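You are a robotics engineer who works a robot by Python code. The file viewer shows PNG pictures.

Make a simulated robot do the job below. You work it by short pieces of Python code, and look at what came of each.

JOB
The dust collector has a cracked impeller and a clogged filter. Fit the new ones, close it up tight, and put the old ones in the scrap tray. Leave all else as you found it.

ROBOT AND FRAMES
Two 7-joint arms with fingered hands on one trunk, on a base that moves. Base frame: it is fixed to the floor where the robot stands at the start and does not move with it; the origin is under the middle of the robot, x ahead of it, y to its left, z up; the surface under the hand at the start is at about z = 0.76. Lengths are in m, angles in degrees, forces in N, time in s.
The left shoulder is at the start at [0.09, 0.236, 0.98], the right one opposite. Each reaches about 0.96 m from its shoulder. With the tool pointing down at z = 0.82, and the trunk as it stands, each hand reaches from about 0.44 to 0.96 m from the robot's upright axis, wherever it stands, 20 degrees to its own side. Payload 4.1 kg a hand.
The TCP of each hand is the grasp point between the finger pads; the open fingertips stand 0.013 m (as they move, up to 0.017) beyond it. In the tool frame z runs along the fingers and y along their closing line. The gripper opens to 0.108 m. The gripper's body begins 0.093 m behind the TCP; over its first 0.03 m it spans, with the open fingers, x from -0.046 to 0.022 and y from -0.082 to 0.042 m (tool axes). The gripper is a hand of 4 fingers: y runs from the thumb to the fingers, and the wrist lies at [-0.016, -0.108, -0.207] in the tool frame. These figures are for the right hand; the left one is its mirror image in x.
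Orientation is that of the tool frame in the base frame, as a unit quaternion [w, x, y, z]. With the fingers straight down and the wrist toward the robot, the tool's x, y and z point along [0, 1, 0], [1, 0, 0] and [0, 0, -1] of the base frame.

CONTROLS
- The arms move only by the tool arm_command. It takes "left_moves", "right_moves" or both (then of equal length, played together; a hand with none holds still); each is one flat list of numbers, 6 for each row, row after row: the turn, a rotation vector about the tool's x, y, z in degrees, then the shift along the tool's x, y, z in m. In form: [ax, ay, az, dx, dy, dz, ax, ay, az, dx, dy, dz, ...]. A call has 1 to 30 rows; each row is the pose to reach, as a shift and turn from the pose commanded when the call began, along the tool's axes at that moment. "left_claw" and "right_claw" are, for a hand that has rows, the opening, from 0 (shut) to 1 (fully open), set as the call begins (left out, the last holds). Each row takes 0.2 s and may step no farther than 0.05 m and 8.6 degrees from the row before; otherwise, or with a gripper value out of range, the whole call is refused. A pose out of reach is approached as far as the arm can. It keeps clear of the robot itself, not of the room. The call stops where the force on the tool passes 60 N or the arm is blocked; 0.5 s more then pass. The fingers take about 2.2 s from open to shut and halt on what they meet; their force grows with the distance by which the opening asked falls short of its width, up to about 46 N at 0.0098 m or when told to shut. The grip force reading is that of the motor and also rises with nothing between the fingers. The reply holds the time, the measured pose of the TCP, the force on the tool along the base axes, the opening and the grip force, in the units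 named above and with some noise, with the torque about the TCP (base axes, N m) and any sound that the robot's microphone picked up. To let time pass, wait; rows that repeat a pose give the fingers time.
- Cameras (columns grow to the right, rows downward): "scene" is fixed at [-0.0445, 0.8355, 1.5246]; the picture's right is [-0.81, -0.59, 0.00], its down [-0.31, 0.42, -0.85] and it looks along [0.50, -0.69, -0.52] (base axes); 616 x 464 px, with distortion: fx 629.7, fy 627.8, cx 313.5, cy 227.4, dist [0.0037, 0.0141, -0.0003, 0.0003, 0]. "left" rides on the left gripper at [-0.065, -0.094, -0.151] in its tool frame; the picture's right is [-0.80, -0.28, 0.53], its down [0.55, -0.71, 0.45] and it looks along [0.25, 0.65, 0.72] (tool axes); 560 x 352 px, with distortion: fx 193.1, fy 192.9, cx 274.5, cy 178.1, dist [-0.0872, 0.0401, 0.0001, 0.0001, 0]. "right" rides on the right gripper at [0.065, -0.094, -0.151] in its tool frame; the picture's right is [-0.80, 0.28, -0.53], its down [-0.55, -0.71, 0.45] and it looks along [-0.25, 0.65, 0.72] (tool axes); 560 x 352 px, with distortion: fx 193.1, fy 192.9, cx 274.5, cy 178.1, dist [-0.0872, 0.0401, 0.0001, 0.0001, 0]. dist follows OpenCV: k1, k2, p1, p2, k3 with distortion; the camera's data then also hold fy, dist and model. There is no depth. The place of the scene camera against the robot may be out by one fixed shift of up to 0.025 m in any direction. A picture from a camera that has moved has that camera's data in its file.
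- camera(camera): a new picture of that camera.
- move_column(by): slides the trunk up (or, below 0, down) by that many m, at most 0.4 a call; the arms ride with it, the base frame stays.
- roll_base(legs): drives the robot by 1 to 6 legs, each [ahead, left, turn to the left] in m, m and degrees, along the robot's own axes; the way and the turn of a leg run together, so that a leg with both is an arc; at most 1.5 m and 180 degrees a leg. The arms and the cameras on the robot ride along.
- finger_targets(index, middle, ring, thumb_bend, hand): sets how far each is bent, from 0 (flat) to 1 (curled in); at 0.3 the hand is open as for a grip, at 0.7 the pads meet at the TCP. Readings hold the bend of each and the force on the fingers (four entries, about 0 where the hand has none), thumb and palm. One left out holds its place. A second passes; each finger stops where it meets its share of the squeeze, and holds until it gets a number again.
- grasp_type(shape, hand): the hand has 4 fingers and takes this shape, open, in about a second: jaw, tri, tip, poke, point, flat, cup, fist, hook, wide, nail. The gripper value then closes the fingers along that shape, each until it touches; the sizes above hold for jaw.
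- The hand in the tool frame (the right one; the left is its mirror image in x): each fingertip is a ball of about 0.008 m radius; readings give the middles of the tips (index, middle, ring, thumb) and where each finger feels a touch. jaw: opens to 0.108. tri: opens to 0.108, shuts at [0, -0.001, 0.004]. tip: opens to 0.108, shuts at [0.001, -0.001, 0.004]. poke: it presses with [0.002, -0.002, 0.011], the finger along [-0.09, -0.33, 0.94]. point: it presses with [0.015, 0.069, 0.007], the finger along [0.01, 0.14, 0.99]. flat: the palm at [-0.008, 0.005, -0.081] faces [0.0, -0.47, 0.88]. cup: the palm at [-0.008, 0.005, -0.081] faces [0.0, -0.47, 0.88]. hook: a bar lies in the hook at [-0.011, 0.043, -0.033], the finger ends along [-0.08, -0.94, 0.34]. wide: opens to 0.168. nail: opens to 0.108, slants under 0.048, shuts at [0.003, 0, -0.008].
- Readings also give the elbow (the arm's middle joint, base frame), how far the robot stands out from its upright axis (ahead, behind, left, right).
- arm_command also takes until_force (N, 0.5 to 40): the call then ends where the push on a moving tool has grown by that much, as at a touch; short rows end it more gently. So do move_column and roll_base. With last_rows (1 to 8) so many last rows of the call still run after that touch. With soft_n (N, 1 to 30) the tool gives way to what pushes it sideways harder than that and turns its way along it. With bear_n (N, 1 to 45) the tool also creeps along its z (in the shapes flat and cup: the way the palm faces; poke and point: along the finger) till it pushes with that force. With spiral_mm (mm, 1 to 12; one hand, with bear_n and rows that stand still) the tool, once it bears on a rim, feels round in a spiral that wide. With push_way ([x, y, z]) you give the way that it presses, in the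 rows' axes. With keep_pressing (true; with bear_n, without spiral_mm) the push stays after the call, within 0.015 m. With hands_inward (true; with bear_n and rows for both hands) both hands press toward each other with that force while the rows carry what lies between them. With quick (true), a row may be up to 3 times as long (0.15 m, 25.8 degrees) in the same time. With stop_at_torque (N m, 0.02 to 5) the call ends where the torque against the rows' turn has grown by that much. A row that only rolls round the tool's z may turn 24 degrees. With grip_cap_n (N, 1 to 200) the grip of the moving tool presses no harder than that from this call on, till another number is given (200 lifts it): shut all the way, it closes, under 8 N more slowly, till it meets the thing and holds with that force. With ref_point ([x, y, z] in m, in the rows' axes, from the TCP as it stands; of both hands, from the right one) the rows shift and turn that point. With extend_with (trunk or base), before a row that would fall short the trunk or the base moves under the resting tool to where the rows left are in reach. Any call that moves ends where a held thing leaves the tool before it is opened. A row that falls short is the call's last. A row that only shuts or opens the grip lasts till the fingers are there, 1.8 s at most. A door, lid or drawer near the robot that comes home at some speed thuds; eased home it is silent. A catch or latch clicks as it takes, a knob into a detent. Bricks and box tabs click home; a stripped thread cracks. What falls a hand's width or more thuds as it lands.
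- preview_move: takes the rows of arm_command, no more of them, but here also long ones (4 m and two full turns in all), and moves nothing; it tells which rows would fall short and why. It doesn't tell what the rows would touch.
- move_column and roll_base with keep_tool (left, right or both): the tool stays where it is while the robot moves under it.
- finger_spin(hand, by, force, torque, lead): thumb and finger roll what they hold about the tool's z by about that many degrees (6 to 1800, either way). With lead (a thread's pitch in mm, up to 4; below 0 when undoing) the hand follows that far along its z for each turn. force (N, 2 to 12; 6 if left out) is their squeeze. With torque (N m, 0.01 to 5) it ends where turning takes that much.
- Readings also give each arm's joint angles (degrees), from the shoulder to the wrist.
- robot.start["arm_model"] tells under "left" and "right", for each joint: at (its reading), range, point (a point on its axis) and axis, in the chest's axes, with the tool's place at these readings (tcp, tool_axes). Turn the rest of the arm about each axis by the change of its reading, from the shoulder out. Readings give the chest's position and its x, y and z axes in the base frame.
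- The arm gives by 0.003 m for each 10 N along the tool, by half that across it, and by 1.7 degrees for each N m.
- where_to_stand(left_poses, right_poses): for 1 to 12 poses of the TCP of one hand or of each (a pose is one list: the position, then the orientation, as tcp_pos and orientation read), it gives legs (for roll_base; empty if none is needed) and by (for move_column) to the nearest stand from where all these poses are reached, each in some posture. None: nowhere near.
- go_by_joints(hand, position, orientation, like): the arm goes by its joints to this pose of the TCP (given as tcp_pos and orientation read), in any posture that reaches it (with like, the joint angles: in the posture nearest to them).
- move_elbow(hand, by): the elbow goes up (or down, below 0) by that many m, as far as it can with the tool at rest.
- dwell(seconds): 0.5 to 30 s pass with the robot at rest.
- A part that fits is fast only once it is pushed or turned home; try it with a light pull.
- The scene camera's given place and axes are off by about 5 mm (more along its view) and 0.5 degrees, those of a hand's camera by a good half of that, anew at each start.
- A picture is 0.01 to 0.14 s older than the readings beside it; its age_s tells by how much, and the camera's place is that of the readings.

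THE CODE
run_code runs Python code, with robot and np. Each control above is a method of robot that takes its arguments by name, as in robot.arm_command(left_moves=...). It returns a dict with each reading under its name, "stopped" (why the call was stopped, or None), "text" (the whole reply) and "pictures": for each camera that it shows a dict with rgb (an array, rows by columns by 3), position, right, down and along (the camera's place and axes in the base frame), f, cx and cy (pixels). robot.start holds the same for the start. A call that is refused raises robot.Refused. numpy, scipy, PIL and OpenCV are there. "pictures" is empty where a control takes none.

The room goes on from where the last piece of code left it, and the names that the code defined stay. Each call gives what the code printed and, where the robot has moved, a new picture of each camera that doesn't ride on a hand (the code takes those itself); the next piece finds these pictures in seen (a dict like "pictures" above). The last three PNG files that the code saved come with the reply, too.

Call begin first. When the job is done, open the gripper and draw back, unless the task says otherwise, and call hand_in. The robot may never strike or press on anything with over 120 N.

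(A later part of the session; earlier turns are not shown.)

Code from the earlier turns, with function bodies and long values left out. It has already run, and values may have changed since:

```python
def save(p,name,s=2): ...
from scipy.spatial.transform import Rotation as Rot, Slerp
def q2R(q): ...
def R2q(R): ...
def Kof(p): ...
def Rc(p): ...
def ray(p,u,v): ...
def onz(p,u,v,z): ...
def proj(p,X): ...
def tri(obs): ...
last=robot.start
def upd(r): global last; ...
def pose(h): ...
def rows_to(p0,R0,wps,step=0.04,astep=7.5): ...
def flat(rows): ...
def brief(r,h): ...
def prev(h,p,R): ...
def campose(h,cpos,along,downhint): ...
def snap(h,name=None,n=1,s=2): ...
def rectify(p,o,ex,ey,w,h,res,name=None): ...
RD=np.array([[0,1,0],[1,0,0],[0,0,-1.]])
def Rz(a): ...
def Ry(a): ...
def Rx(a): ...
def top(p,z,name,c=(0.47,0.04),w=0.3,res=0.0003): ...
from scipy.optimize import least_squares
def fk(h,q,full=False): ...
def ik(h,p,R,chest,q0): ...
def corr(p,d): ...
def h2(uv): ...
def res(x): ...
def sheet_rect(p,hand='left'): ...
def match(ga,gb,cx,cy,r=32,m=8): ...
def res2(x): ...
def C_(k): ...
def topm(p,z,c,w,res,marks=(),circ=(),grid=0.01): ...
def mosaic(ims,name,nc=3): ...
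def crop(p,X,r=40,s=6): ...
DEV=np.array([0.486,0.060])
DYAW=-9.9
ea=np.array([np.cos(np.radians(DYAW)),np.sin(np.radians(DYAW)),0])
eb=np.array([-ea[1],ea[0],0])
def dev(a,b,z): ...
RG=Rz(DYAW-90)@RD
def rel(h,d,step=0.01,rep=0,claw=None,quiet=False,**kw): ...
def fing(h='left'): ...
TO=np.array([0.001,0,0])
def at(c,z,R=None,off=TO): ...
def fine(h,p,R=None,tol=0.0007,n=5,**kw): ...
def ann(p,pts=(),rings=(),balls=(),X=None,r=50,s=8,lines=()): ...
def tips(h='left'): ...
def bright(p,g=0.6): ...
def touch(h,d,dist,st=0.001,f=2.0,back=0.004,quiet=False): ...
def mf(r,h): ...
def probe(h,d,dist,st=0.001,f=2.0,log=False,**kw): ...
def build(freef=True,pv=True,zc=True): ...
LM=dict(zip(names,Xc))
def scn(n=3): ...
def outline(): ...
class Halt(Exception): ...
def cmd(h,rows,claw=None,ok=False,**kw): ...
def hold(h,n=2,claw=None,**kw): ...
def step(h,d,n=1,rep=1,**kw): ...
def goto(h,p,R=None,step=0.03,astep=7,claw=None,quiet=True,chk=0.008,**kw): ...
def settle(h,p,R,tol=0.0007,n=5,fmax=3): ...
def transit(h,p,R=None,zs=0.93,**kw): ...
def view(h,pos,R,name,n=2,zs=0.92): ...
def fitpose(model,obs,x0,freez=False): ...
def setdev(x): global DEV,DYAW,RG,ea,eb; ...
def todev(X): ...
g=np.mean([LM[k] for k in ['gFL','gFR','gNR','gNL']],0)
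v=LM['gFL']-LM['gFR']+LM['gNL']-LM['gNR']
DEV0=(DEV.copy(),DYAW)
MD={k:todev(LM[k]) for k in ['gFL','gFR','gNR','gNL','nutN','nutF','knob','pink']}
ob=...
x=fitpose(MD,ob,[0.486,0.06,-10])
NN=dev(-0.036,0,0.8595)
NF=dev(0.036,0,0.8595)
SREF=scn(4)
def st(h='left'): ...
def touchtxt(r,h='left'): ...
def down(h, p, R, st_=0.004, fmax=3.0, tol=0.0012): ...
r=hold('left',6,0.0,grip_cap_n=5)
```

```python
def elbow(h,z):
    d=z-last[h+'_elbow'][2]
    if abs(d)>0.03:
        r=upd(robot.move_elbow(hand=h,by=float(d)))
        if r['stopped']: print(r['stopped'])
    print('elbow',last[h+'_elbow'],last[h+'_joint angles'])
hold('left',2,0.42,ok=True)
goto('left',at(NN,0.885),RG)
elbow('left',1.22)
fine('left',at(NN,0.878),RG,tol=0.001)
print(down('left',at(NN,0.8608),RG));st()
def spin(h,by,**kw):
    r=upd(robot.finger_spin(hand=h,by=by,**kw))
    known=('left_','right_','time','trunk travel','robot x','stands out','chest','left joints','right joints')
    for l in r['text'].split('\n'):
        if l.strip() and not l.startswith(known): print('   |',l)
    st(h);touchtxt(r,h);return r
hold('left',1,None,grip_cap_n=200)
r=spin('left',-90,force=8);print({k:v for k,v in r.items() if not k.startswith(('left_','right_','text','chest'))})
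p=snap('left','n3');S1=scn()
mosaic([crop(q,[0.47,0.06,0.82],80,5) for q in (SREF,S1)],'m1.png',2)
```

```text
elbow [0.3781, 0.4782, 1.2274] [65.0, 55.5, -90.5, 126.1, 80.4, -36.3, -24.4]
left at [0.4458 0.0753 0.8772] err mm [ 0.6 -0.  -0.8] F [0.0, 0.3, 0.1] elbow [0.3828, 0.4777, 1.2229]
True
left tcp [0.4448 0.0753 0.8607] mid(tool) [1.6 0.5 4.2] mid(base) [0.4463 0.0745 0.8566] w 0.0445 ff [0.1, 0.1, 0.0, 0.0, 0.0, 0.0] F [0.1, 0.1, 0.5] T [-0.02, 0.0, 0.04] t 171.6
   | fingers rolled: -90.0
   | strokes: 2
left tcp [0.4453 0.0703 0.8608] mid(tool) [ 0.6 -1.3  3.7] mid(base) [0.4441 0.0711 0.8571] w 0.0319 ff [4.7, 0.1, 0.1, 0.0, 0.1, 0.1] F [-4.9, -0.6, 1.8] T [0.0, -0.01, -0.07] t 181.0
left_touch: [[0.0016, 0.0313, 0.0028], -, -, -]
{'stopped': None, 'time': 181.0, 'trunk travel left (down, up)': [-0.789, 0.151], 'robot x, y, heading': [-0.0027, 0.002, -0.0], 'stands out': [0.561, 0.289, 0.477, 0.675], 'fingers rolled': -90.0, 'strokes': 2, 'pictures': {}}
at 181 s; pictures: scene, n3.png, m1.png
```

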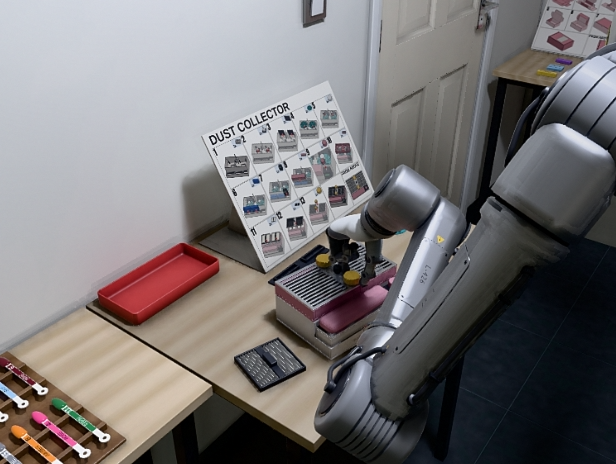

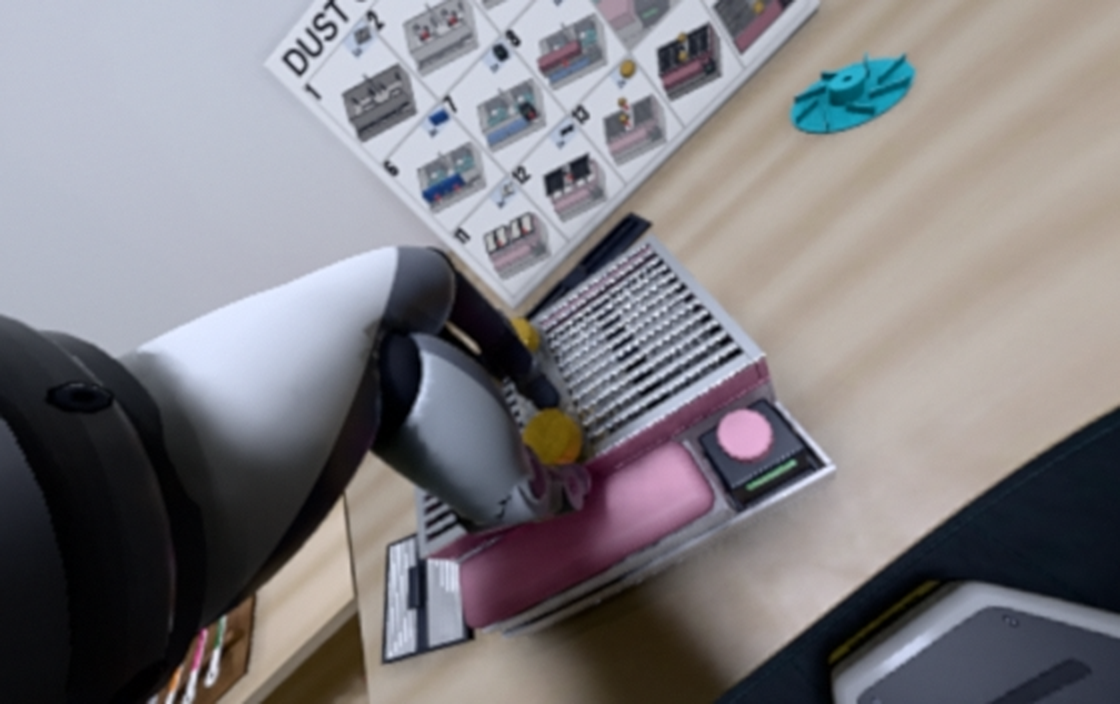

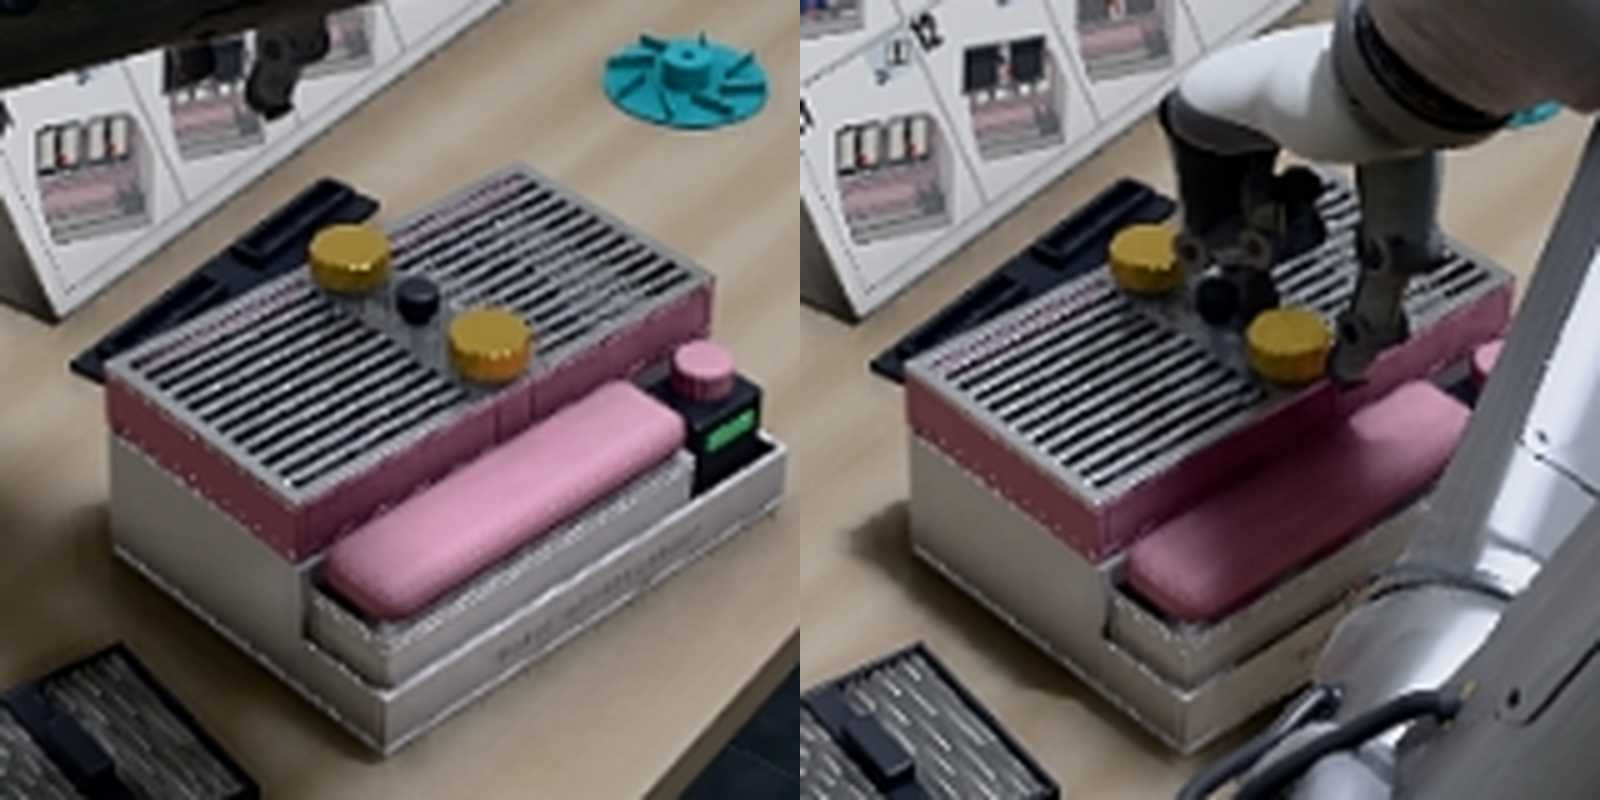

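```python
def yaw(h='left'):
    R=pose(h)[1];return np.degrees(np.arctan2(R[1,1],R[0,1]))
print(yaw(),last['left_orientation'],last['left_joint angles'],last['left_elbow'],last['left_fingertips'])
print(r['text'])
r=upd(robot.dwell(seconds=1));st();touchtxt(r)
```

```text
-12.913293393329775 [0.001, 0.782, 0.623, 0.002] [18.2, 30.7, -62.3, 130.2, -2.3, -89.7, 60.6] [0.2107, 0.4038, 0.9624] [[-0.0011, 0.0221, 0.004], [0.0093, -0.0029, -0.0634], [0.0264, -0.0045, -0.0707], [0.0022, -0.0248, 0.0034]]
time: 181.0
left_tcp_pos: [0.4453, 0.0703, 0.8608]
left_orientation: [0.001, 0.782, 0.623, 0.002]
left_wrist_force: [-4.9, -0.6, 1.8]
left_mean force: [-1.63, -1.2, 0.55]
left_torque: [0.0, -0.01, -0.07]
left_grip_width: 0.0319
left_gripper_force: 0.0
left_shape: tip
left_bend: [0.59, 1.0, 1.0, 0.58]
left_finger forces: [4.7, 0.1, 0.1, 0.0, 0.1, 0.1]
left_fingertips: [[-0.0011, 0.0221, 0.004], [0.0093, -0.0029, -0.0634], [0.0264, -0.0045, -0.0707], [0.0022, -0.0248, 0.0034]]
left_touch: [[0.0016, 0.0313, 0.0028], -, -, -]
left_joint angles: [18.2, 30.7, -62.3, 130.2, -2.3, -89.7, 60.6]
left_elbow: [0.2107, 0.4038, 0.9624]
right_tcp_pos: [0.4784, -0.4165, 1.3644]
right_orientation: [-0.001, 0.707, 0.707, 0.0]
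right_wrist_force: [0.7, 0.4, -0.2]
right_mean force: [-0.04, -0.02, 0.04]
right_torque: [0.0, -0.01, 0.03]
right_grip_width: 0.1077
right_gripper_force: 0.2
right_shape: jaw
right_bend: [0.3, 0.3, 0.3, 0.3]
right_finger forces: [0.1, 0.0, 0.0, 0.0, 0.1, 0.1]
right_fingertips: [[0.0089, 0.0612, 0.0039], [-0.0099, 0.0621, 0.004], [-0.0291, 0.0621, -0.0009], [-0.0065, -0.0613, 0.002]]
right_joint angles: [59.9, 104.4, -22.7, 103.0, -79.5, 86.2, -155.9]
right_elbow: [0.1299, -0.5959, 1.4162]
trunk travel left (down, up): [-0.789, 0.151]
robot x, y, heading: [-0.0027, 0.002, -0.0]
stands out: [0.561, 0.289, 0.477, 0.675]
chest position: [0.0022, -0.0026, 1.2815]
chest axes: [[1.0, 0.0, -0.0018], [0.0, 1.0, 0.0013], [0.0018, -0.0013, 1.0]]
fingers rolled: -90.0
strokes: 2
left tcp [0.4451 0.0704 0.8609] mid(tool) [ 0.6 -1.3  3.7] mid(base) [0.4439 0.0712 0.8572] w 0.0316 ff [5.3, 0.0, 0.0, 0.1, 0.0, 0.1] F [-4.4, -1.1, 1.9] T [-0.01, -0.08, -0.02] t 182.0
left_touch: [[0.0019, 0.0309, 0.0022], -, -, -]
at 182 s; pictures: scene
```

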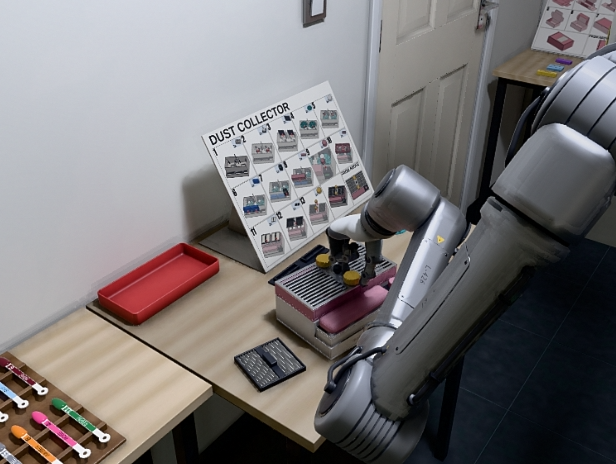

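```python
step('left',[-0.001,0,0.003],1,2,ok=True);st()
step('left',[0,0,0.025],5,2,ok=True);st()
def RY(y): return Rz(y)@RD
def arc(h,c,z0,z1,y0,y1,da=5,off=TO,claw=None,rep=1,ok=False,**kw):
    # turn about the vertical through c; rows are made from the ideal start pose, so that errors do not add up
    p0=at(c,z0,RY(y0),off);R0=RY(y0);n=int(np.ceil(abs(y1-y0)/da));rows=[]
    for i in range(1,n+1):
        y=y0+(y1-y0)*i/n;R=RY(y);p=at(c,z0+(z1-z0)*i/n,R,off)
        rows.append(list(np.degrees(Rot.from_matrix(R0.T@R).as_rotvec()))+list(R0.T@(p-p0)))
    return cmd(h,rows+[rows[-1]]*rep,claw,ok=ok,**kw)
hold('left',2,0.42)
Y0=DYAW-90
transit('left',at(NN,0.89,RY(Y0-50)),RY(Y0-50),zs=0.89);elbow('left',1.22)
fine('left',at(NN,0.885,RY(Y0-50)),RY(Y0-50))
y=Y0-50
for i in range(5):
    r=arc('left',NN,0.885,0.885,y,y+20);y+=20;print(round(yaw(),1),((pose('left')[0]-at(NN,0.885,RY(y)))*1000).round(1),last['left_joint angles'],last['left_elbow'],last['chest position'])
for i in range(5):
    r=arc('left',NN,0.885,0.885,y,y-20);y-=20;print(round(yaw(),1),((pose('left')[0]-at(NN,0.885,RY(y)))*1000).round(1),last['left_joint angles'],last['left_elbow'],last['chest position'])
```

```text
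left tcp [0.4442 0.0695 0.8635] mid(tool) [ 0.9 -0.5  4.2] mid(base) [0.4439 0.0705 0.8593] w 0.0316 ff [3.5, 0.0, 0.0, 0.1, 0.0, 0.0] F [-3.1, 0.3, -0.7] T [0.0, 0.11, 0.0] t 182.8
left tcp [0.4478 0.0702 0.8879] mid(tool) [1.3 0.4 4.4] mid(base) [0.4485 0.0714 0.8836] w 0.0328 ff [0.0, 0.1, 0.1, 0.0, 0.0, 0.1] F [0.1, 0.0, 0.2] T [-0.01, -0.01, 0.02] t 184.4
elbow [0.422, 0.4127, 1.2179] [68.8, 44.3, -82.5, 112.1, 111.2, -67.9, -81.7]
left at [0.4466 0.0757 0.8846] err mm [ 0.8 -0.3 -0.4] F [0.3, -0.5, -0.1] elbow [0.424, 0.413, 1.2113]
-132.8 [ 0.5  0.2 -0.3] [66.3, 49.0, -83.2, 116.5, 105.4, -55.7, -64.5] [0.4057, 0.4422, 1.2148] [0.0046, -0.0013, 1.279]
-112.7 [1.2 0.1 0. ] [63.8, 53.5, -85.7, 122.7, 91.2, -43.4, -40.2] [0.3844, 0.4696, 1.2191] [0.0041, -0.0007, 1.2839]
-92.6 [0.1 1.4 0.1] [56.5, 56.3, -84.1, 128.4, 66.4, -39.6, -8.7] [0.3535, 0.4942, 1.1926] [0.0038, -0.0007, 1.284]
-72.5 [ 0.  -0.  -0.4] [44.5, 55.3, -76.8, 131.9, 42.7, -47.0, 18.6] [0.3152, 0.5066, 1.1373] [0.004, -0.001, 1.2839]
-52.6 [0.3 0.3 0. ] [36.2, 51.2, -72.1, 134.6, 24.7, -59.9, 40.6] [0.2876, 0.4961, 1.089] [0.0046, -0.0002, 1.2817]
-72.5 [-0.3  0.9  0.7] [45.4, 55.5, -77.6, 132.2, 42.3, -46.7, 19.5] [0.3181, 0.5079, 1.1415] [0.0049, -0.0001, 1.2817]
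-92.5 [1.2 2.3 0.2] [57.4, 56.5, -85.3, 128.7, 65.6, -38.7, -7.9] [0.3574, 0.496, 1.1949] [0.0038, -0.0018, 1.2813]
-112.7 [0.9 2.  0.2] [65.5, 53.7, -87.7, 123.1, 91.6, -41.7, -40.1] [0.3894, 0.4663, 1.2275] [0.0039, -0.0018, 1.2813]
-132.7 [0.  1.3 0.8] [68.0, 49.2, -85.4, 116.4, 106.6, -54.0, -65.3] [0.4081, 0.4411, 1.2281] [0.0036, -0.0014, 1.2805]
-152.7 [0.6 0.1 0.8] [70.3, 44.0, -85.0, 110.8, 112.5, -66.1, -83.1] [0.4278, 0.4108, 1.2273] [0.0036, -0.0016, 1.2804]
at 206 s; pictures: scene
```

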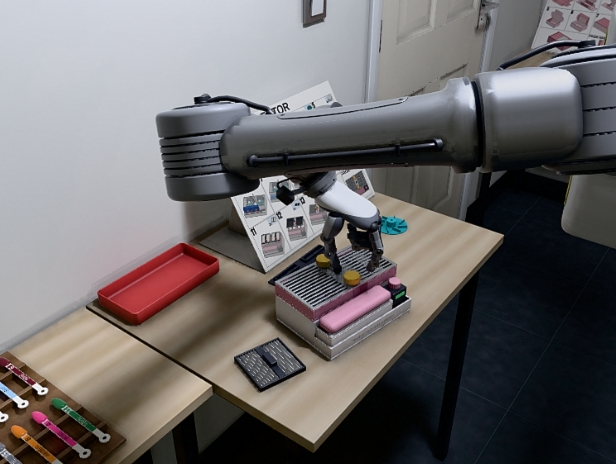

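```python
def grip(h,cap,n=3):
    r=hold(h,n,0.0,grip_cap_n=cap)
    return r
def log(r,h='left'):
    p,R=pose(h);t=np.array(last[h+'_fingertips']);mid=(t[0]+t[3])/2;ff=r[h+'_finger forces']
    print('yaw %.1f'%yaw(h),'mid',(p+R@mid).round(4),'mid_t',(mid*1000).round(1),'w',r[h+'_grip_width'],'ff',ff[0],ff[4],'F',mf(r,h).round(1),'Tz',r[h+'_torque'][2])
y=Y0-50;z=0.8612
fine('left',at(NN,0.878,RY(y)),RY(y));print(down('left',at(NN,z,RY(y)),RY(y)));st()
r=grip('left',12,5);log(r);touchtxt(r)
for i in range(5):
    r=arc('left',NN,z,z,y,y+20,da=4,rep=3);y+=20;log(r)
touchtxt(r)
S1=scn()
mosaic([crop(q,[0.47,0.06,0.82],80,5) for q in (SREF,S1)],'m1.png',2)
```

```text
left at [0.4461 0.0745 0.8772] err mm [ 0.3 -1.5 -0.8] F [0.4, 0.3, -0.3] elbow [0.4257, 0.4034, 1.2208]
True
left tcp [0.4451 0.0757 0.8607] mid(tool) [ 1.9 -0.7  4.4] mid(base) [0.4466 0.0743 0.8563] w 0.0446 ff [0.1, 0.0, 0.0, 0.0, 0.0, 0.0] F [-0.8, -0.5, 0.7] T [0.01, 0.03, 0.01] t 213.2
yaw -152.7 mid [0.4471 0.0761 0.8569] mid_t [ 0.8 -1.6  4.2] w 0.0219 ff 13.1 10.6 F [-0.7 -0.4  0. ] Tz 0.02
left_touch: [[0.0006, 0.0133, 0.005], -, -, [0.0021, -0.0146, 0.003]]
yaw -132.8 mid [0.4471 0.0765 0.8566] mid_t [ 0.8 -1.6  4.2] w 0.0205 ff 12.1 9.6 F [-1.8 -1.9  0.2] Tz -0.02
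yaw -113.0 mid [0.4471 0.0764 0.859 ] mid_t [ 0.2 -1.3  3.6] w 0.0225 ff 13.2 9.7 F [-0.5 -2.5  0.2] Tz -0.02
yaw -93.1 mid [0.446  0.076  0.8577] mid_t [ 0.  -1.1  4.2] w 0.0216 ff 13.7 10.1 F [-0.1 -3.8  0.1] Tz -0.05
yaw -72.6 mid [0.4461 0.0758 0.8575] mid_t [ 0.2 -1.4  4.1] w 0.0213 ff 13.3 9.8 F [ 0.6 -3.1  0.2] Tz -0.04
yaw -52.5 mid [0.4476 0.0752 0.858 ] mid_t [ 0.2 -1.4  4.1] w 0.0217 ff 13.0 9.5 F [ 1.4 -2.7  0.2] Tz 0.0
left_touch: [[-0.0009, 0.0135, 0.0036], -, -, [0.0008, -0.0149, 0.0032]]
at 227 s; pictures: scene, m1.png
```

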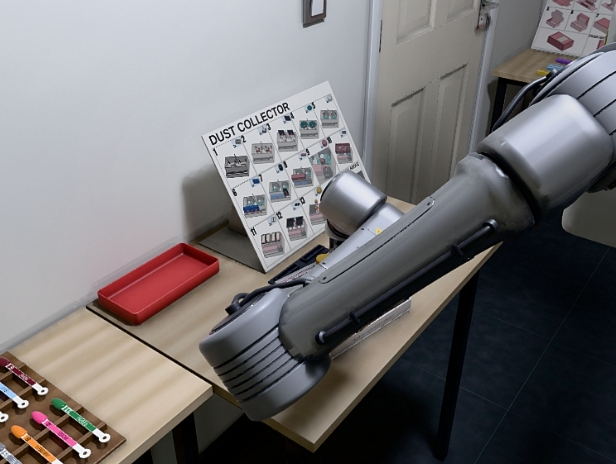

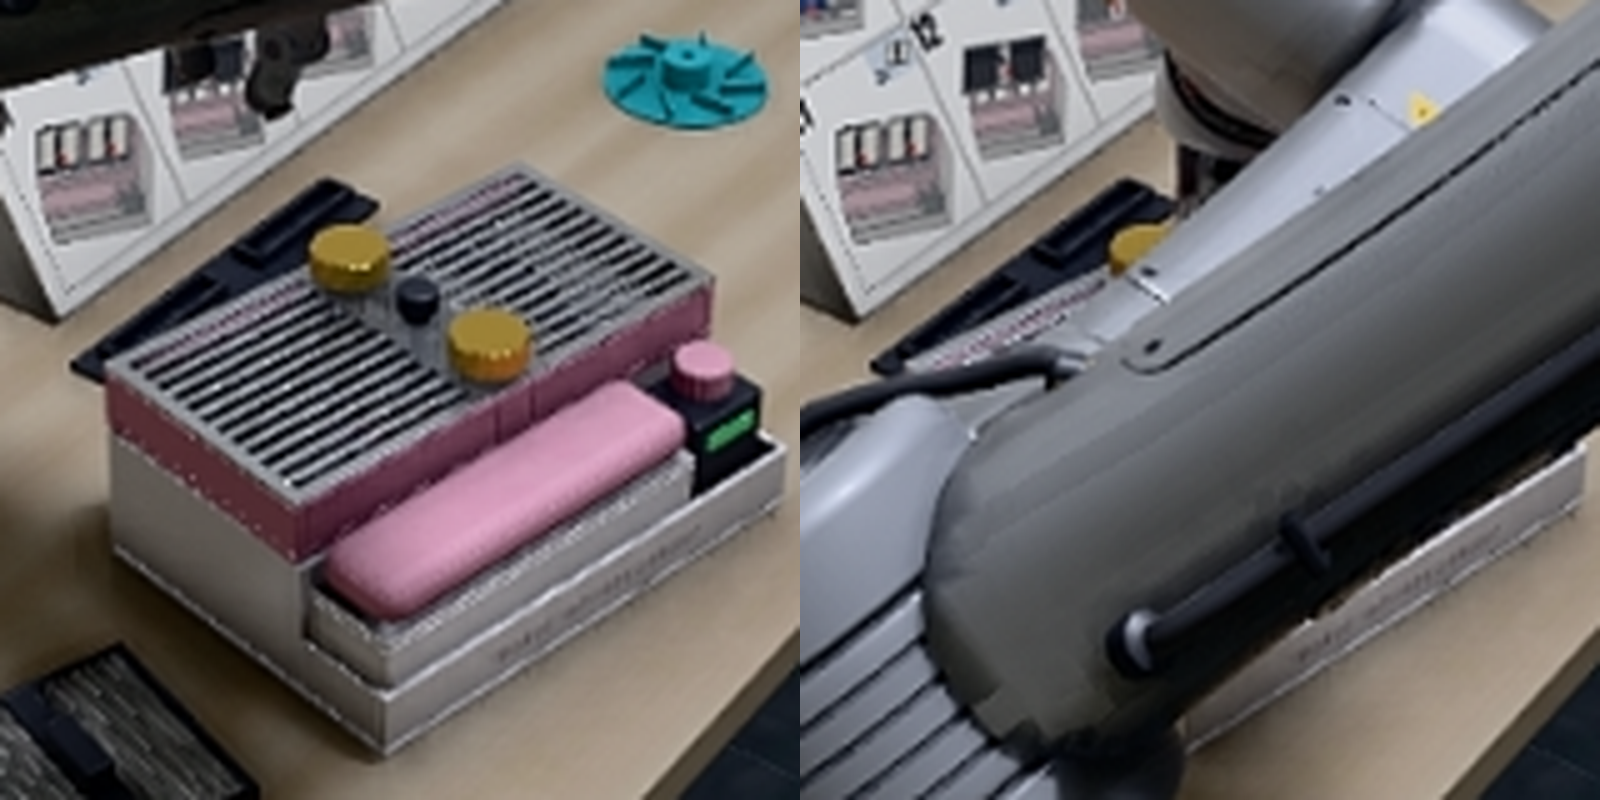

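```python
GO=np.array([0.0005,-0.001,0])
def pulltest(h,maxd=0.006,f=1.6):
    z0=pose(h)[0][2];n=0
    while n<maxd/0.001:
        r=step(h,[0,0,0.001],1,3);n+=1;F=mf(r,h)
        if F[2]<-f:
            z1=pose(h)[0][2];step(h,[0,0,-0.001*n],1,1);return False,n,z1-z0,F
    return True,n,pose(h)[0][2]-z0,F
def stroke(c,z,ya,yb,dz=0,cap=10,op=0.40,h='left',da=4,off=GO):
    hold(h,1,op,ok=True)
    y=yaw(h)
    p0,R0=pose(h);wps=[(at(c,z,RY(yy),off),RY(yy)) for yy in np.linspace(y,ya,int(abs(y-ya)/6)+2)[1:]]
    rows=rows_to(p0,R0,wps,0.03,7);cmd(h,rows+[rows[-1]])
    settle(h,at(c,z,RY(ya),off),RY(ya),tol=0.0009,n=4,fmax=2)
    r=grip(h,cap,4);log(r)
    r=arc(h,c,z,z+dz,ya,yb,da=da,off=off,rep=3);log(r)
    return r
print(pulltest('left'))
cN=np.array([0.4466,0.0747,0]);z=0.8615
for k in range(4):
    stroke(cN,z,Y0-50,Y0+50,dz=0.0003);z+=0.0003
    res_=pulltest('left');print(k,res_)
    if res_[0]: break
p=snap('left','n3')
```

```text
(True, 6, np.float64(0.006800000000000028), array([ 0.32, -2.99,  3.55]))
yaw -152.4 mid [0.4473 0.0766 0.858 ] mid_t [ 0.6 -2.   3.6] w 0.0223 ff 5.1 4.3 F [-0.3  0.1  0. ] Tz 0.02
yaw -52.6 mid [0.4472 0.0751 0.8565] mid_t [-0.2 -1.1  3.9] w 0.0231 ff 10.3 7.2 F [ 1.2 -2.5  0.1] Tz -0.04
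0 (True, 6, np.float64(0.007399999999999962), array([ 1.76, -2.03,  1.65]))
at 258 s; pictures: scene, n3.png
```

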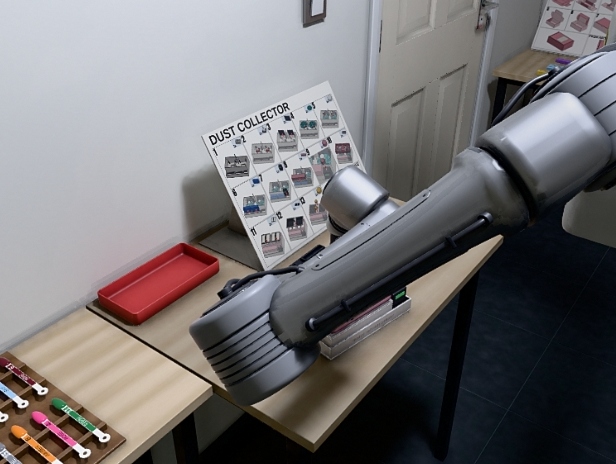

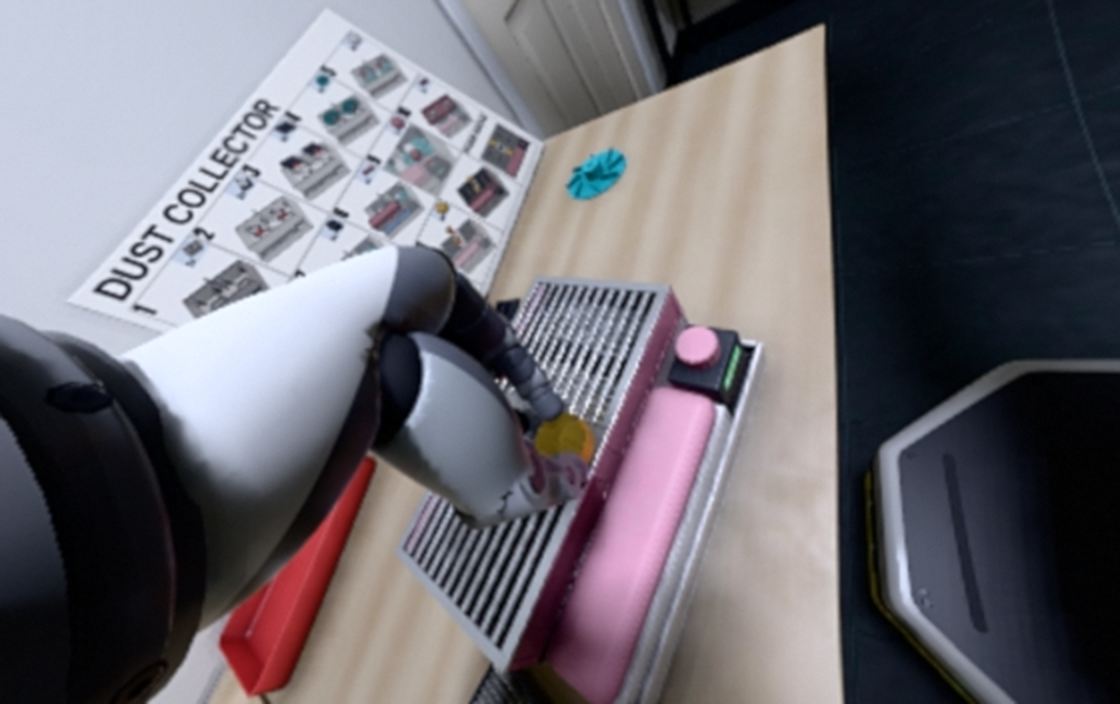

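```python
st();touchtxt(hold('left',2))
hold('left',2,0.40,ok=True)
goto('left',at(cN,0.872,RY(Y0-10),GO),RY(Y0-10));elbow('left',1.25)
fine('left',at(cN,0.868,RY(Y0-10),GO),RY(Y0-10))
down('left',at(cN,0.862,RY(Y0-10),GO),RY(Y0-10))
probe('left',[0,0,-1],0.006,f=1.0)
r=grip('left',10,8);log(r);touchtxt(r)
ims=[crop(bright(scn()),[0.455,0.06,0.86],30,10)]
for i in range(5):
    r=step('left',[0,0,0.001],1,3);log(r);touchtxt(r)
    if mf(r,'left')[2]<-3: break
ims+=[crop(bright(scn()),[0.455,0.06,0.86],30,10)]
step('left',[0,0,-0.001*i],1,3)
mosaic(ims,'m1.png',2)
```

```text
left tcp [0.4461 0.0734 0.8678] mid(tool) [-0.1 -0.8  2.8] mid(base) [0.4456 0.0739 0.8651] w 0.023 ff [4.6, 0.0, 0.0, 0.0, 2.2, 0.0] F [1.0, -2.3, 1.5] T [-0.02, 0.0, 0.0] t 258.3
left_touch: [[0.0001, 0.0123, 0.0068], -, -, [0.0004, -0.0139, 0.0075]]
elbow [0.4032, 0.4548, 1.2477] [71.3, 52.3, -97.1, 121.9, 91.9, -34.0, -39.9]
left at [0.4453 0.0738 0.8678] err mm [-0.5 -0.2 -0.2] F [0.7, -0.7, -0.5] elbow [0.4043, 0.4501, 1.2471]
probe [0.4473 0.0744 0.8593] F [0.7 0.4 2. ] T [-0.04, 0.01, 0.01] ff [1.9, 0.1, 0.0, 0.0, 0.1, 0.0] None
yaw -112.8 mid [0.4474 0.0748 0.8564] mid_t [ 0.4 -3.   3.8] w 0.0214 ff 12.5 8.9 F [ 0.2 -1.   3.3] Tz 0.04
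left_touch: [[-0.0018, 0.0146, 0.0069], -, -, [0.0015, -0.0157, 0.0027]]
yaw -112.8 mid [0.4471 0.0747 0.8564] mid_t [ 0.4 -3.   3.8] w 0.0214 ff 11.5 8.8 F [ 1.8 -1.3  1.7] Tz 0.03
left_touch: [[-0.0021, 0.012, 0.006], -, -, [0.0014, -0.0165, 0.0027]]
yaw -113.0 mid [0.4475 0.0747 0.8566] mid_t [ 0.4 -3.   3.8] w 0.0213 ff 10.1 8.8 F [ 0.2 -0.5 -0.6] Tz 0.03
left_touch: [[-0.0018, 0.0126, 0.0051], -, -, [0.0015, -0.0162, 0.0033]]
yaw -113.0 mid [0.4491 0.0754 0.857 ] mid_t [ 0.4 -3.   3.8] w 0.0208 ff 10.5 8.3 F [-0.1 -2.3 -3.3] Tz 0.04
left_touch: [[-0.0021, 0.0111, 0.0047], -, -, [0.0022, -0.0164, 0.003]]
at 277 s; pictures: scene, m1.png
```

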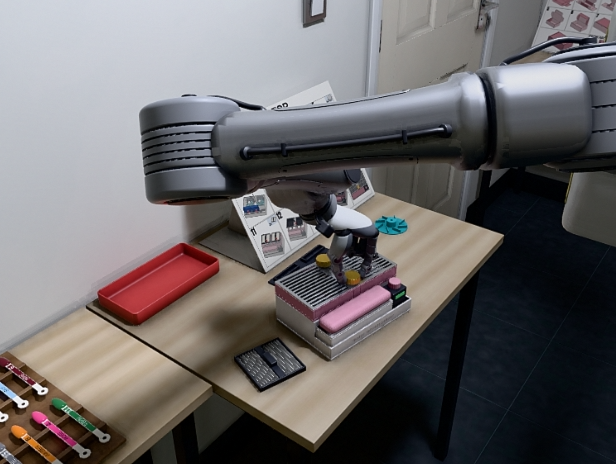

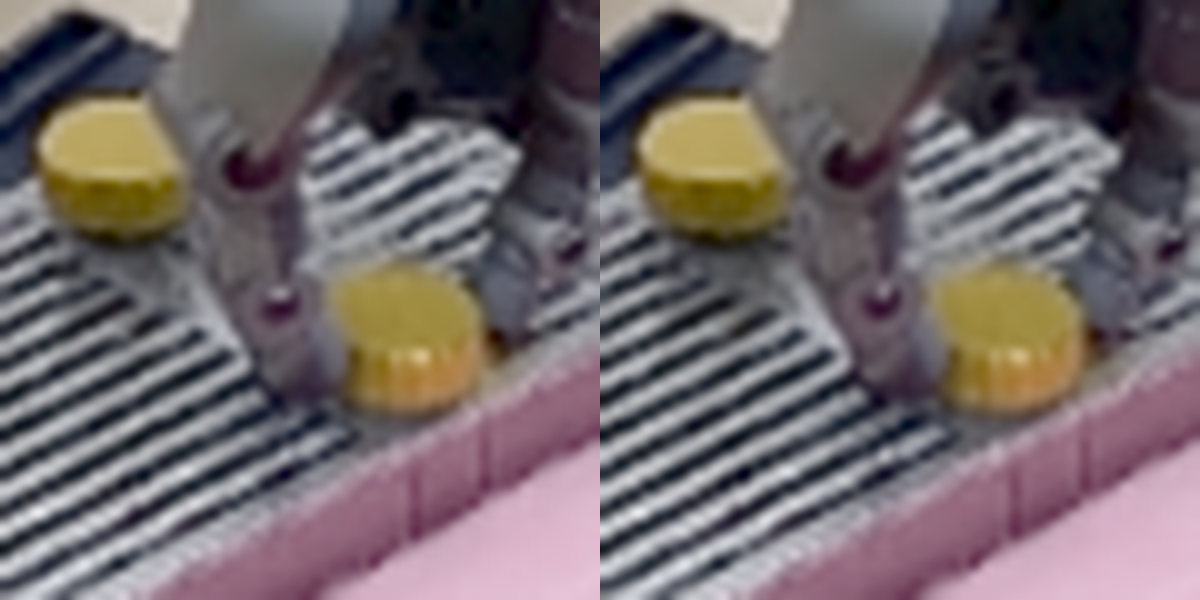

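```python
def touches(r,h='left'):
    t=r.get(h+'_touch');return t
print(touches(r))
cN=np.array([0.4468,0.0746,0]);z=0.8605
tot=290
for k in range(4):
    r=stroke(cN,z,Y0-52,Y0+52,dz=0.0003);tot+=104;touchtxt(r)
    res_=pulltest('left');print(k,tot,res_);touchtxt(last)
    if res_[0]: break
p=snap('left','n3')
```

```text
[[-0.0021, 0.0111, 0.0047], None, None, [0.0022, -0.0164, 0.003]]
yaw -154.5 mid [0.4494 0.0749 0.8566] mid_t [ 0.4 -3.6  3.4] w 0.0228 ff 5.5 5.0 F [-0.3 -0.3  0. ] Tz 0.03
yaw -50.6 mid [0.4474 0.0755 0.8566] mid_t [ 0.6 -3.4  4.4] w 0.0203 ff 10.5 7.7 F [ 3.4 -0.4 -0.1] Tz -0.01
left_touch: [[0.0, 0.012, 0.0047], -, -, [0.0006, -0.0162, 0.001]]
0 394 (False, 1, np.float64(0.0), array([ 3.16, -1.57, -1.62]))
left_touch: [[-0.0013, 0.0123, 0.0041], -, -, [0.0015, -0.0154, 0.0009]]
yaw -154.4 mid [0.4485 0.0756 0.8559] mid_t [-0.1 -3.2  4.1] w 0.0238 ff 7.1 6.4 F [-0.2 -0.7  0. ] Tz 0.03
yaw -50.5 mid [0.4459 0.075  0.8561] mid_t [ 0.3 -2.2  4.1] w 0.0241 ff 9.2 6.6 F [ 1.7 -2.2 -0. ] Tz -0.01
left_touch: [[-0.0006, 0.0119, 0.0041], -, -, [0.0008, -0.0148, 0.0009]]
1 498 (False, 3, np.float64(0.000300000000000078), array([ 1.9 , -2.9 , -2.44]))
left_touch: [[-0.0006, 0.0106, 0.0032], -, -, [0.0014, -0.0166, 0.0004]]
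yaw -154.7 mid [0.449  0.074  0.8566] mid_t [ 0.8 -2.5  3.6] w 0.0227 ff 6.8 8.4 F [ 0.8 -0.2 -0.1] Tz 0.0
yaw -50.7 mid [0.4477 0.0755 0.8579] mid_t [ 0.4 -2.3  3.1] w 0.0226 ff 8.8 9.2 F [2.  0.9 0.3] Tz -0.02
left_touch: [[-0.0003, 0.0123, 0.0034], -, -, [-0.0003, -0.0165, 0.0016]]
2 602 (False, 3, np.float64(0.0019000000000000128), array([ 2.1 ,  1.48, -3.16]))
left_touch: [[0.0, 0.0126, 0.0028], -, -, [0.0011, -0.0154, 0.0014]]
yaw -154.8 mid [0.4481 0.0757 0.858 ] mid_t [-0.5 -2.5  3.3] w 0.0228 ff 8.3 8.3 F [-0.1 -0.1  0. ] Tz 0.0
yaw -50.8 mid [0.4467 0.0754 0.8566] mid_t [ 0.2 -1.5  3.6] w 0.0219 ff 9.1 9.0 F [ 0.5 -0.7 -0. ] Tz -0.01
left_touch: [[-0.001, 0.0121, 0.0038], -, -, [0.0013, -0.0151, 0.0013]]
3 706 (False, 2, np.float64(0.0017000000000000348), array([-0.87,  0.13, -3.8 ]))
left_touch: [[-0.0009, 0.0122, 0.004], -, -, [0.0005, -0.0145, 0.0022]]
at 353 s; pictures: scene, n3.png
```

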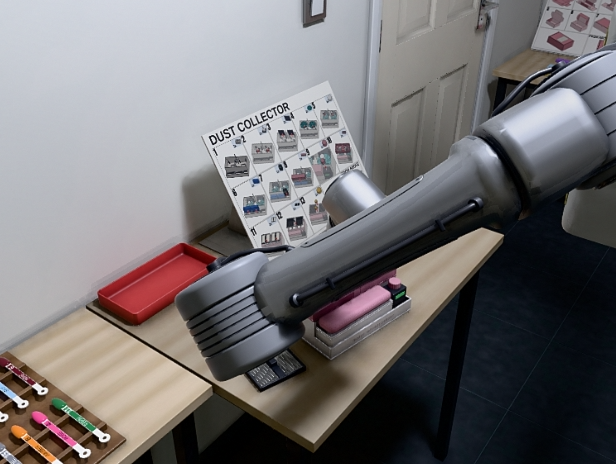

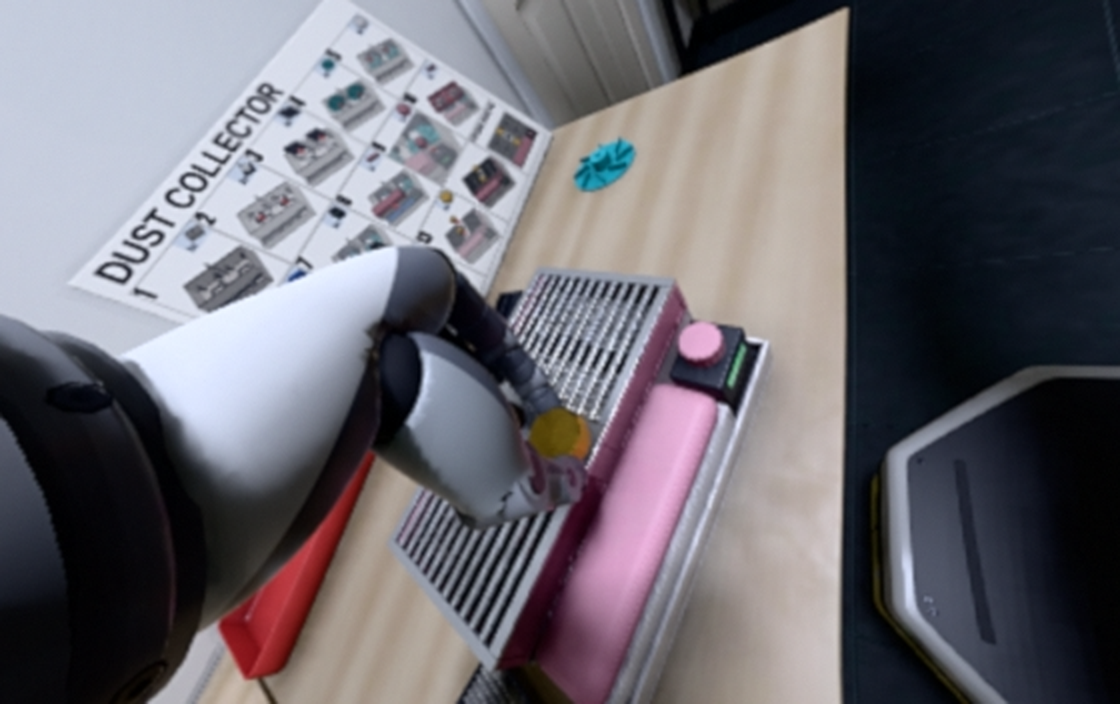

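```python
hold('left',1,0.40,ok=True)
goto('left',pose('left')[0]+[0,0,0.03])
goto('left',at(cN,0.89,RG),RG,claw=0.06);elbow('left',1.25)
fine('left',at(cN,0.882,RG),RG)
probe('left',[0,0,-1],0.012,f=1.0)
step('left',[0,0,0.01],2,ok=True);goto('left',pose('left')[0]+[0,0,0.07])
S1=scn(4)
mosaic([crop(q,[0.47,0.06,0.85],40,14) for q in (SREF,S1)],'m1.png',2)
```

```text
elbow [0.3895, 0.4723, 1.2539] [69.9, 55.8, -95.8, 126.4, 81.1, -31.9, -22.7]
left at [0.4459 0.075  0.882 ] err mm [0.1 0.2 0. ] F [0.0, 0.4, 0.3] elbow [0.392, 0.4706, 1.2481]
probe [0.446  0.0759 0.8748] F [-0.4 -1.4  2.2] T [-0.06, 0.0, -0.01] ff [2.8, 0.1, 0.1, 0.0, 0.0, 0.1] None
at 372 s; pictures: scene
```

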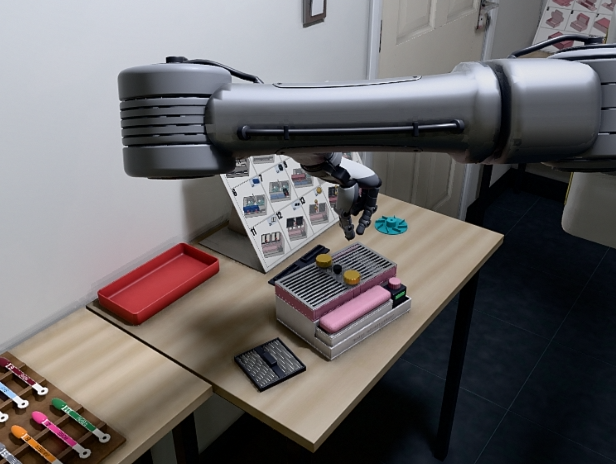

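```python
mosaic([crop(q,[0.47,0.06,0.85],36,11) for q in (SREF,S1)],'m1.png',2)
```

```text
at 372 s; pictures: m1.png
```

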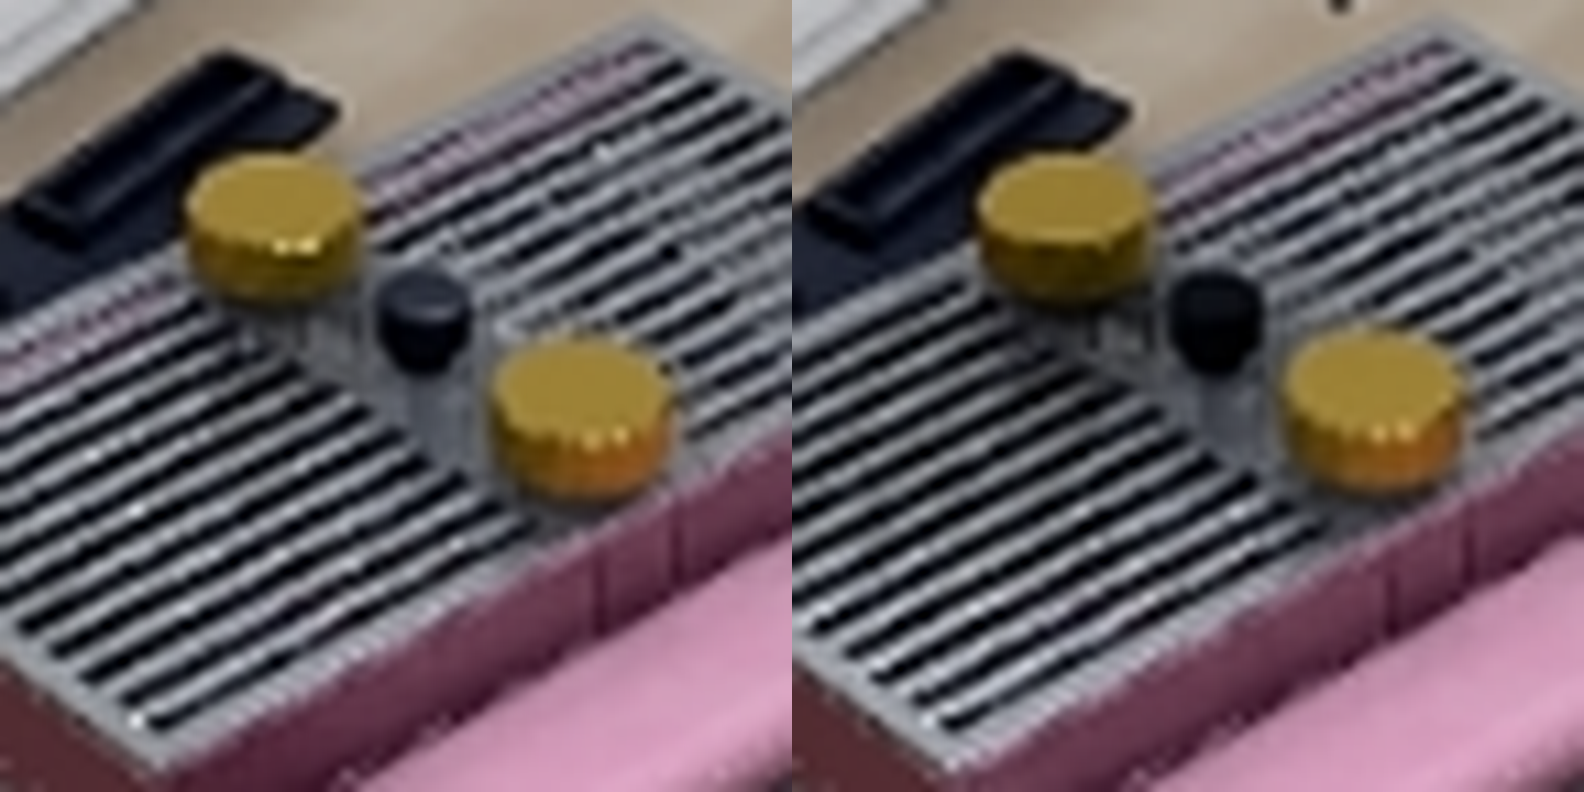

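```python
hold('left',1,0.40)
fine('left',at(cN,0.882,RG,GO),RG)
down('left',at(cN,0.8615,RG,GO),RG)
GO=np.array([0.0004,-0.0017,0])
z=0.8610
for k in range(8):
    r=stroke(cN,z,Y0-52,Y0+52,dz=0.0003);tot+=104;z+=0.0001
    res_=pulltest('left');print(k,tot,res_);touchtxt(last)
    if res_[0]: break
p=snap('left','n3')
```

```text
left at [0.4455 0.0735 0.8825] err mm [-0.6 -0.2  0.5] F [-0.6, 0.0, -0.4] elbow [0.3888, 0.4702, 1.2446]
yaw -154.7 mid [0.4482 0.0754 0.8571] mid_t [ 0.4 -2.4  3.6] w 0.0228 ff 8.6 10.5 F [ 1.2 -0.2  0.1] Tz -0.01
yaw -50.6 mid [0.4471 0.075  0.8559] mid_t [ 0.5 -1.4  3.6] w 0.0224 ff 9.9 9.1 F [ 1.9 -0.6 -0.2] Tz -0.02
0 810 (False, 1, np.float64(0.00029999999999996696), array([ 0.89, -1.68, -2.06]))
left_touch: [[-0.0017, 0.0134, 0.0045], -, -, [0.0015, -0.0155, 0.002]]
yaw -154.6 mid [0.4488 0.0746 0.8574] mid_t [ 0.9 -3.2  3.8] w 0.0229 ff 9.3 10.0 F [ 0.5 -0.5  0. ] Tz -0.02
yaw -50.4 mid [0.4467 0.0752 0.8566] mid_t [ 0.9 -2.5  3.8] w 0.022 ff 10.8 8.1 F [ 2.1 -1.8  0.1] Tz -0.02
1 914 (False, 2, np.float64(0.0011999999999999789), array([ 2.  , -0.07, -2.62]))
left_touch: [[-0.0012, 0.0124, 0.0038], -, -, [0.0012, -0.0145, 0.0014]]
yaw -154.5 mid [0.4486 0.0758 0.8577] mid_t [ 0.5 -2.7  3.3] w 0.0226 ff 5.1 4.7 F [-0.3  0.5  0. ] Tz 0.0
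yaw -50.6 mid [0.4458 0.0747 0.8576] mid_t [-0.1 -1.8  4.1] w 0.0214 ff 10.6 7.8 F [ 1.4 -3.2  0.1] Tz -0.04
2 1018 (False, 2, np.float64(-0.00029999999999996696), array([ 2.79, -2.71, -2.02]))
left_touch: [[-0.0008, 0.0129, 0.0055], -, -, [0.0012, -0.0152, 0.0013]]
yaw -154.7 mid [0.4492 0.0749 0.8561] mid_t [-0.2 -2.9  3.6] w 0.0238 ff 9.0 8.6 F [ 0.3 -1.   0. ] Tz 0.02
yaw -50.8 mid [0.4469 0.0747 0.8572] mid_t [ 0.8 -1.7  4.1] w 0.0216 ff 8.7 8.0 F [2.4 0.8 0.1] Tz -0.04
3 1122 (False, 2, np.float64(0.000200000000000089), array([ 3.08, -0.22, -1.93]))
left_touch: [[0.0002, 0.0116, 0.0038], -, -, [-0.0005, -0.0156, 0.001]]
yaw -154.8 mid [0.4489 0.0762 0.8573] mid_t [ 0.9 -2.8  3.6] w 0.0222 ff 9.4 9.6 F [ 0.1 -0.2  0.2] Tz 0.04
yaw -50.7 mid [0.4456 0.0749 0.8583] mid_t [-0.2 -2.8  3.2] w 0.0216 ff 10.6 8.6 F [ 2.3 -1.5  0.1] Tz -0.05
4 1226 (False, 2, np.float64(0.0004999999999999449), array([ 2.73, -0.04, -1.74]))
left_touch: [[-0.0014, 0.0119, 0.004], -, -, [0.0011, -0.0159, 0.0008]]
yaw -154.7 mid [0.4483 0.0749 0.8573] mid_t [ 0.6 -2.3  3.9] w 0.0227 ff 9.7 9.1 F [-0.3 -0.2  0.1] Tz 0.04
yaw -50.6 mid [0.4477 0.076  0.8562] mid_t [ 0.2 -1.8  4.5] w 0.0212 ff 11.0 7.8 F [ 2.4 -2.6 -1.4] Tz -0.04
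5 1330 (False, 1, np.float64(9.999999999998899e-05), array([ 2.81, -2.36, -2.05]))
left_touch: [[-0.0008, 0.0117, 0.0057], -, -, [0.0007, -0.0152, 0.0005]]
yaw -154.7 mid [0.4489 0.0742 0.8584] mid_t [ 1.1 -2.2  2.9] w 0.0219 ff 9.1 9.9 F [ 0.5 -0.5  0.2] Tz 0.02
yaw -50.4 mid [0.448  0.0764 0.8574] mid_t [ 0.3 -1.9  3.7] w 0.022 ff 10.5 8.0 F [ 2.6 -1.8 -0.1] Tz -0.03
6 1434 (False, 2, np.float64(0.000500000000000056), array([ 1.88, -0.21, -4.28]))
left_touch: [[0.0005, 0.0123, 0.0042], -, -, [0.0005, -0.0147, 0.0021]]
yaw -154.8 mid [0.4483 0.0759 0.8576] mid_t [ 0.4 -2.9  3.4] w 0.0266 ff 8.8 8.0 F [-0.5 -0.3  0. ] Tz -0.01
yaw -50.7 mid [0.4469 0.0745 0.8587] mid_t [ 0.8 -2.4  3. ] w 0.0259 ff 9.1 6.2 F [ 2.4 -2.1  0.2] Tz -0.02
7 1538 (False, 2, np.float64(0.00039999999999995595), array([ 2.51, -2.1 , -1.74]))
left_touch: [[-0.0001, 0.0127, 0.0031], -, -, [0.0014, -0.0163, 0.0005]]
at 532 s; pictures: scene, n3.png
```

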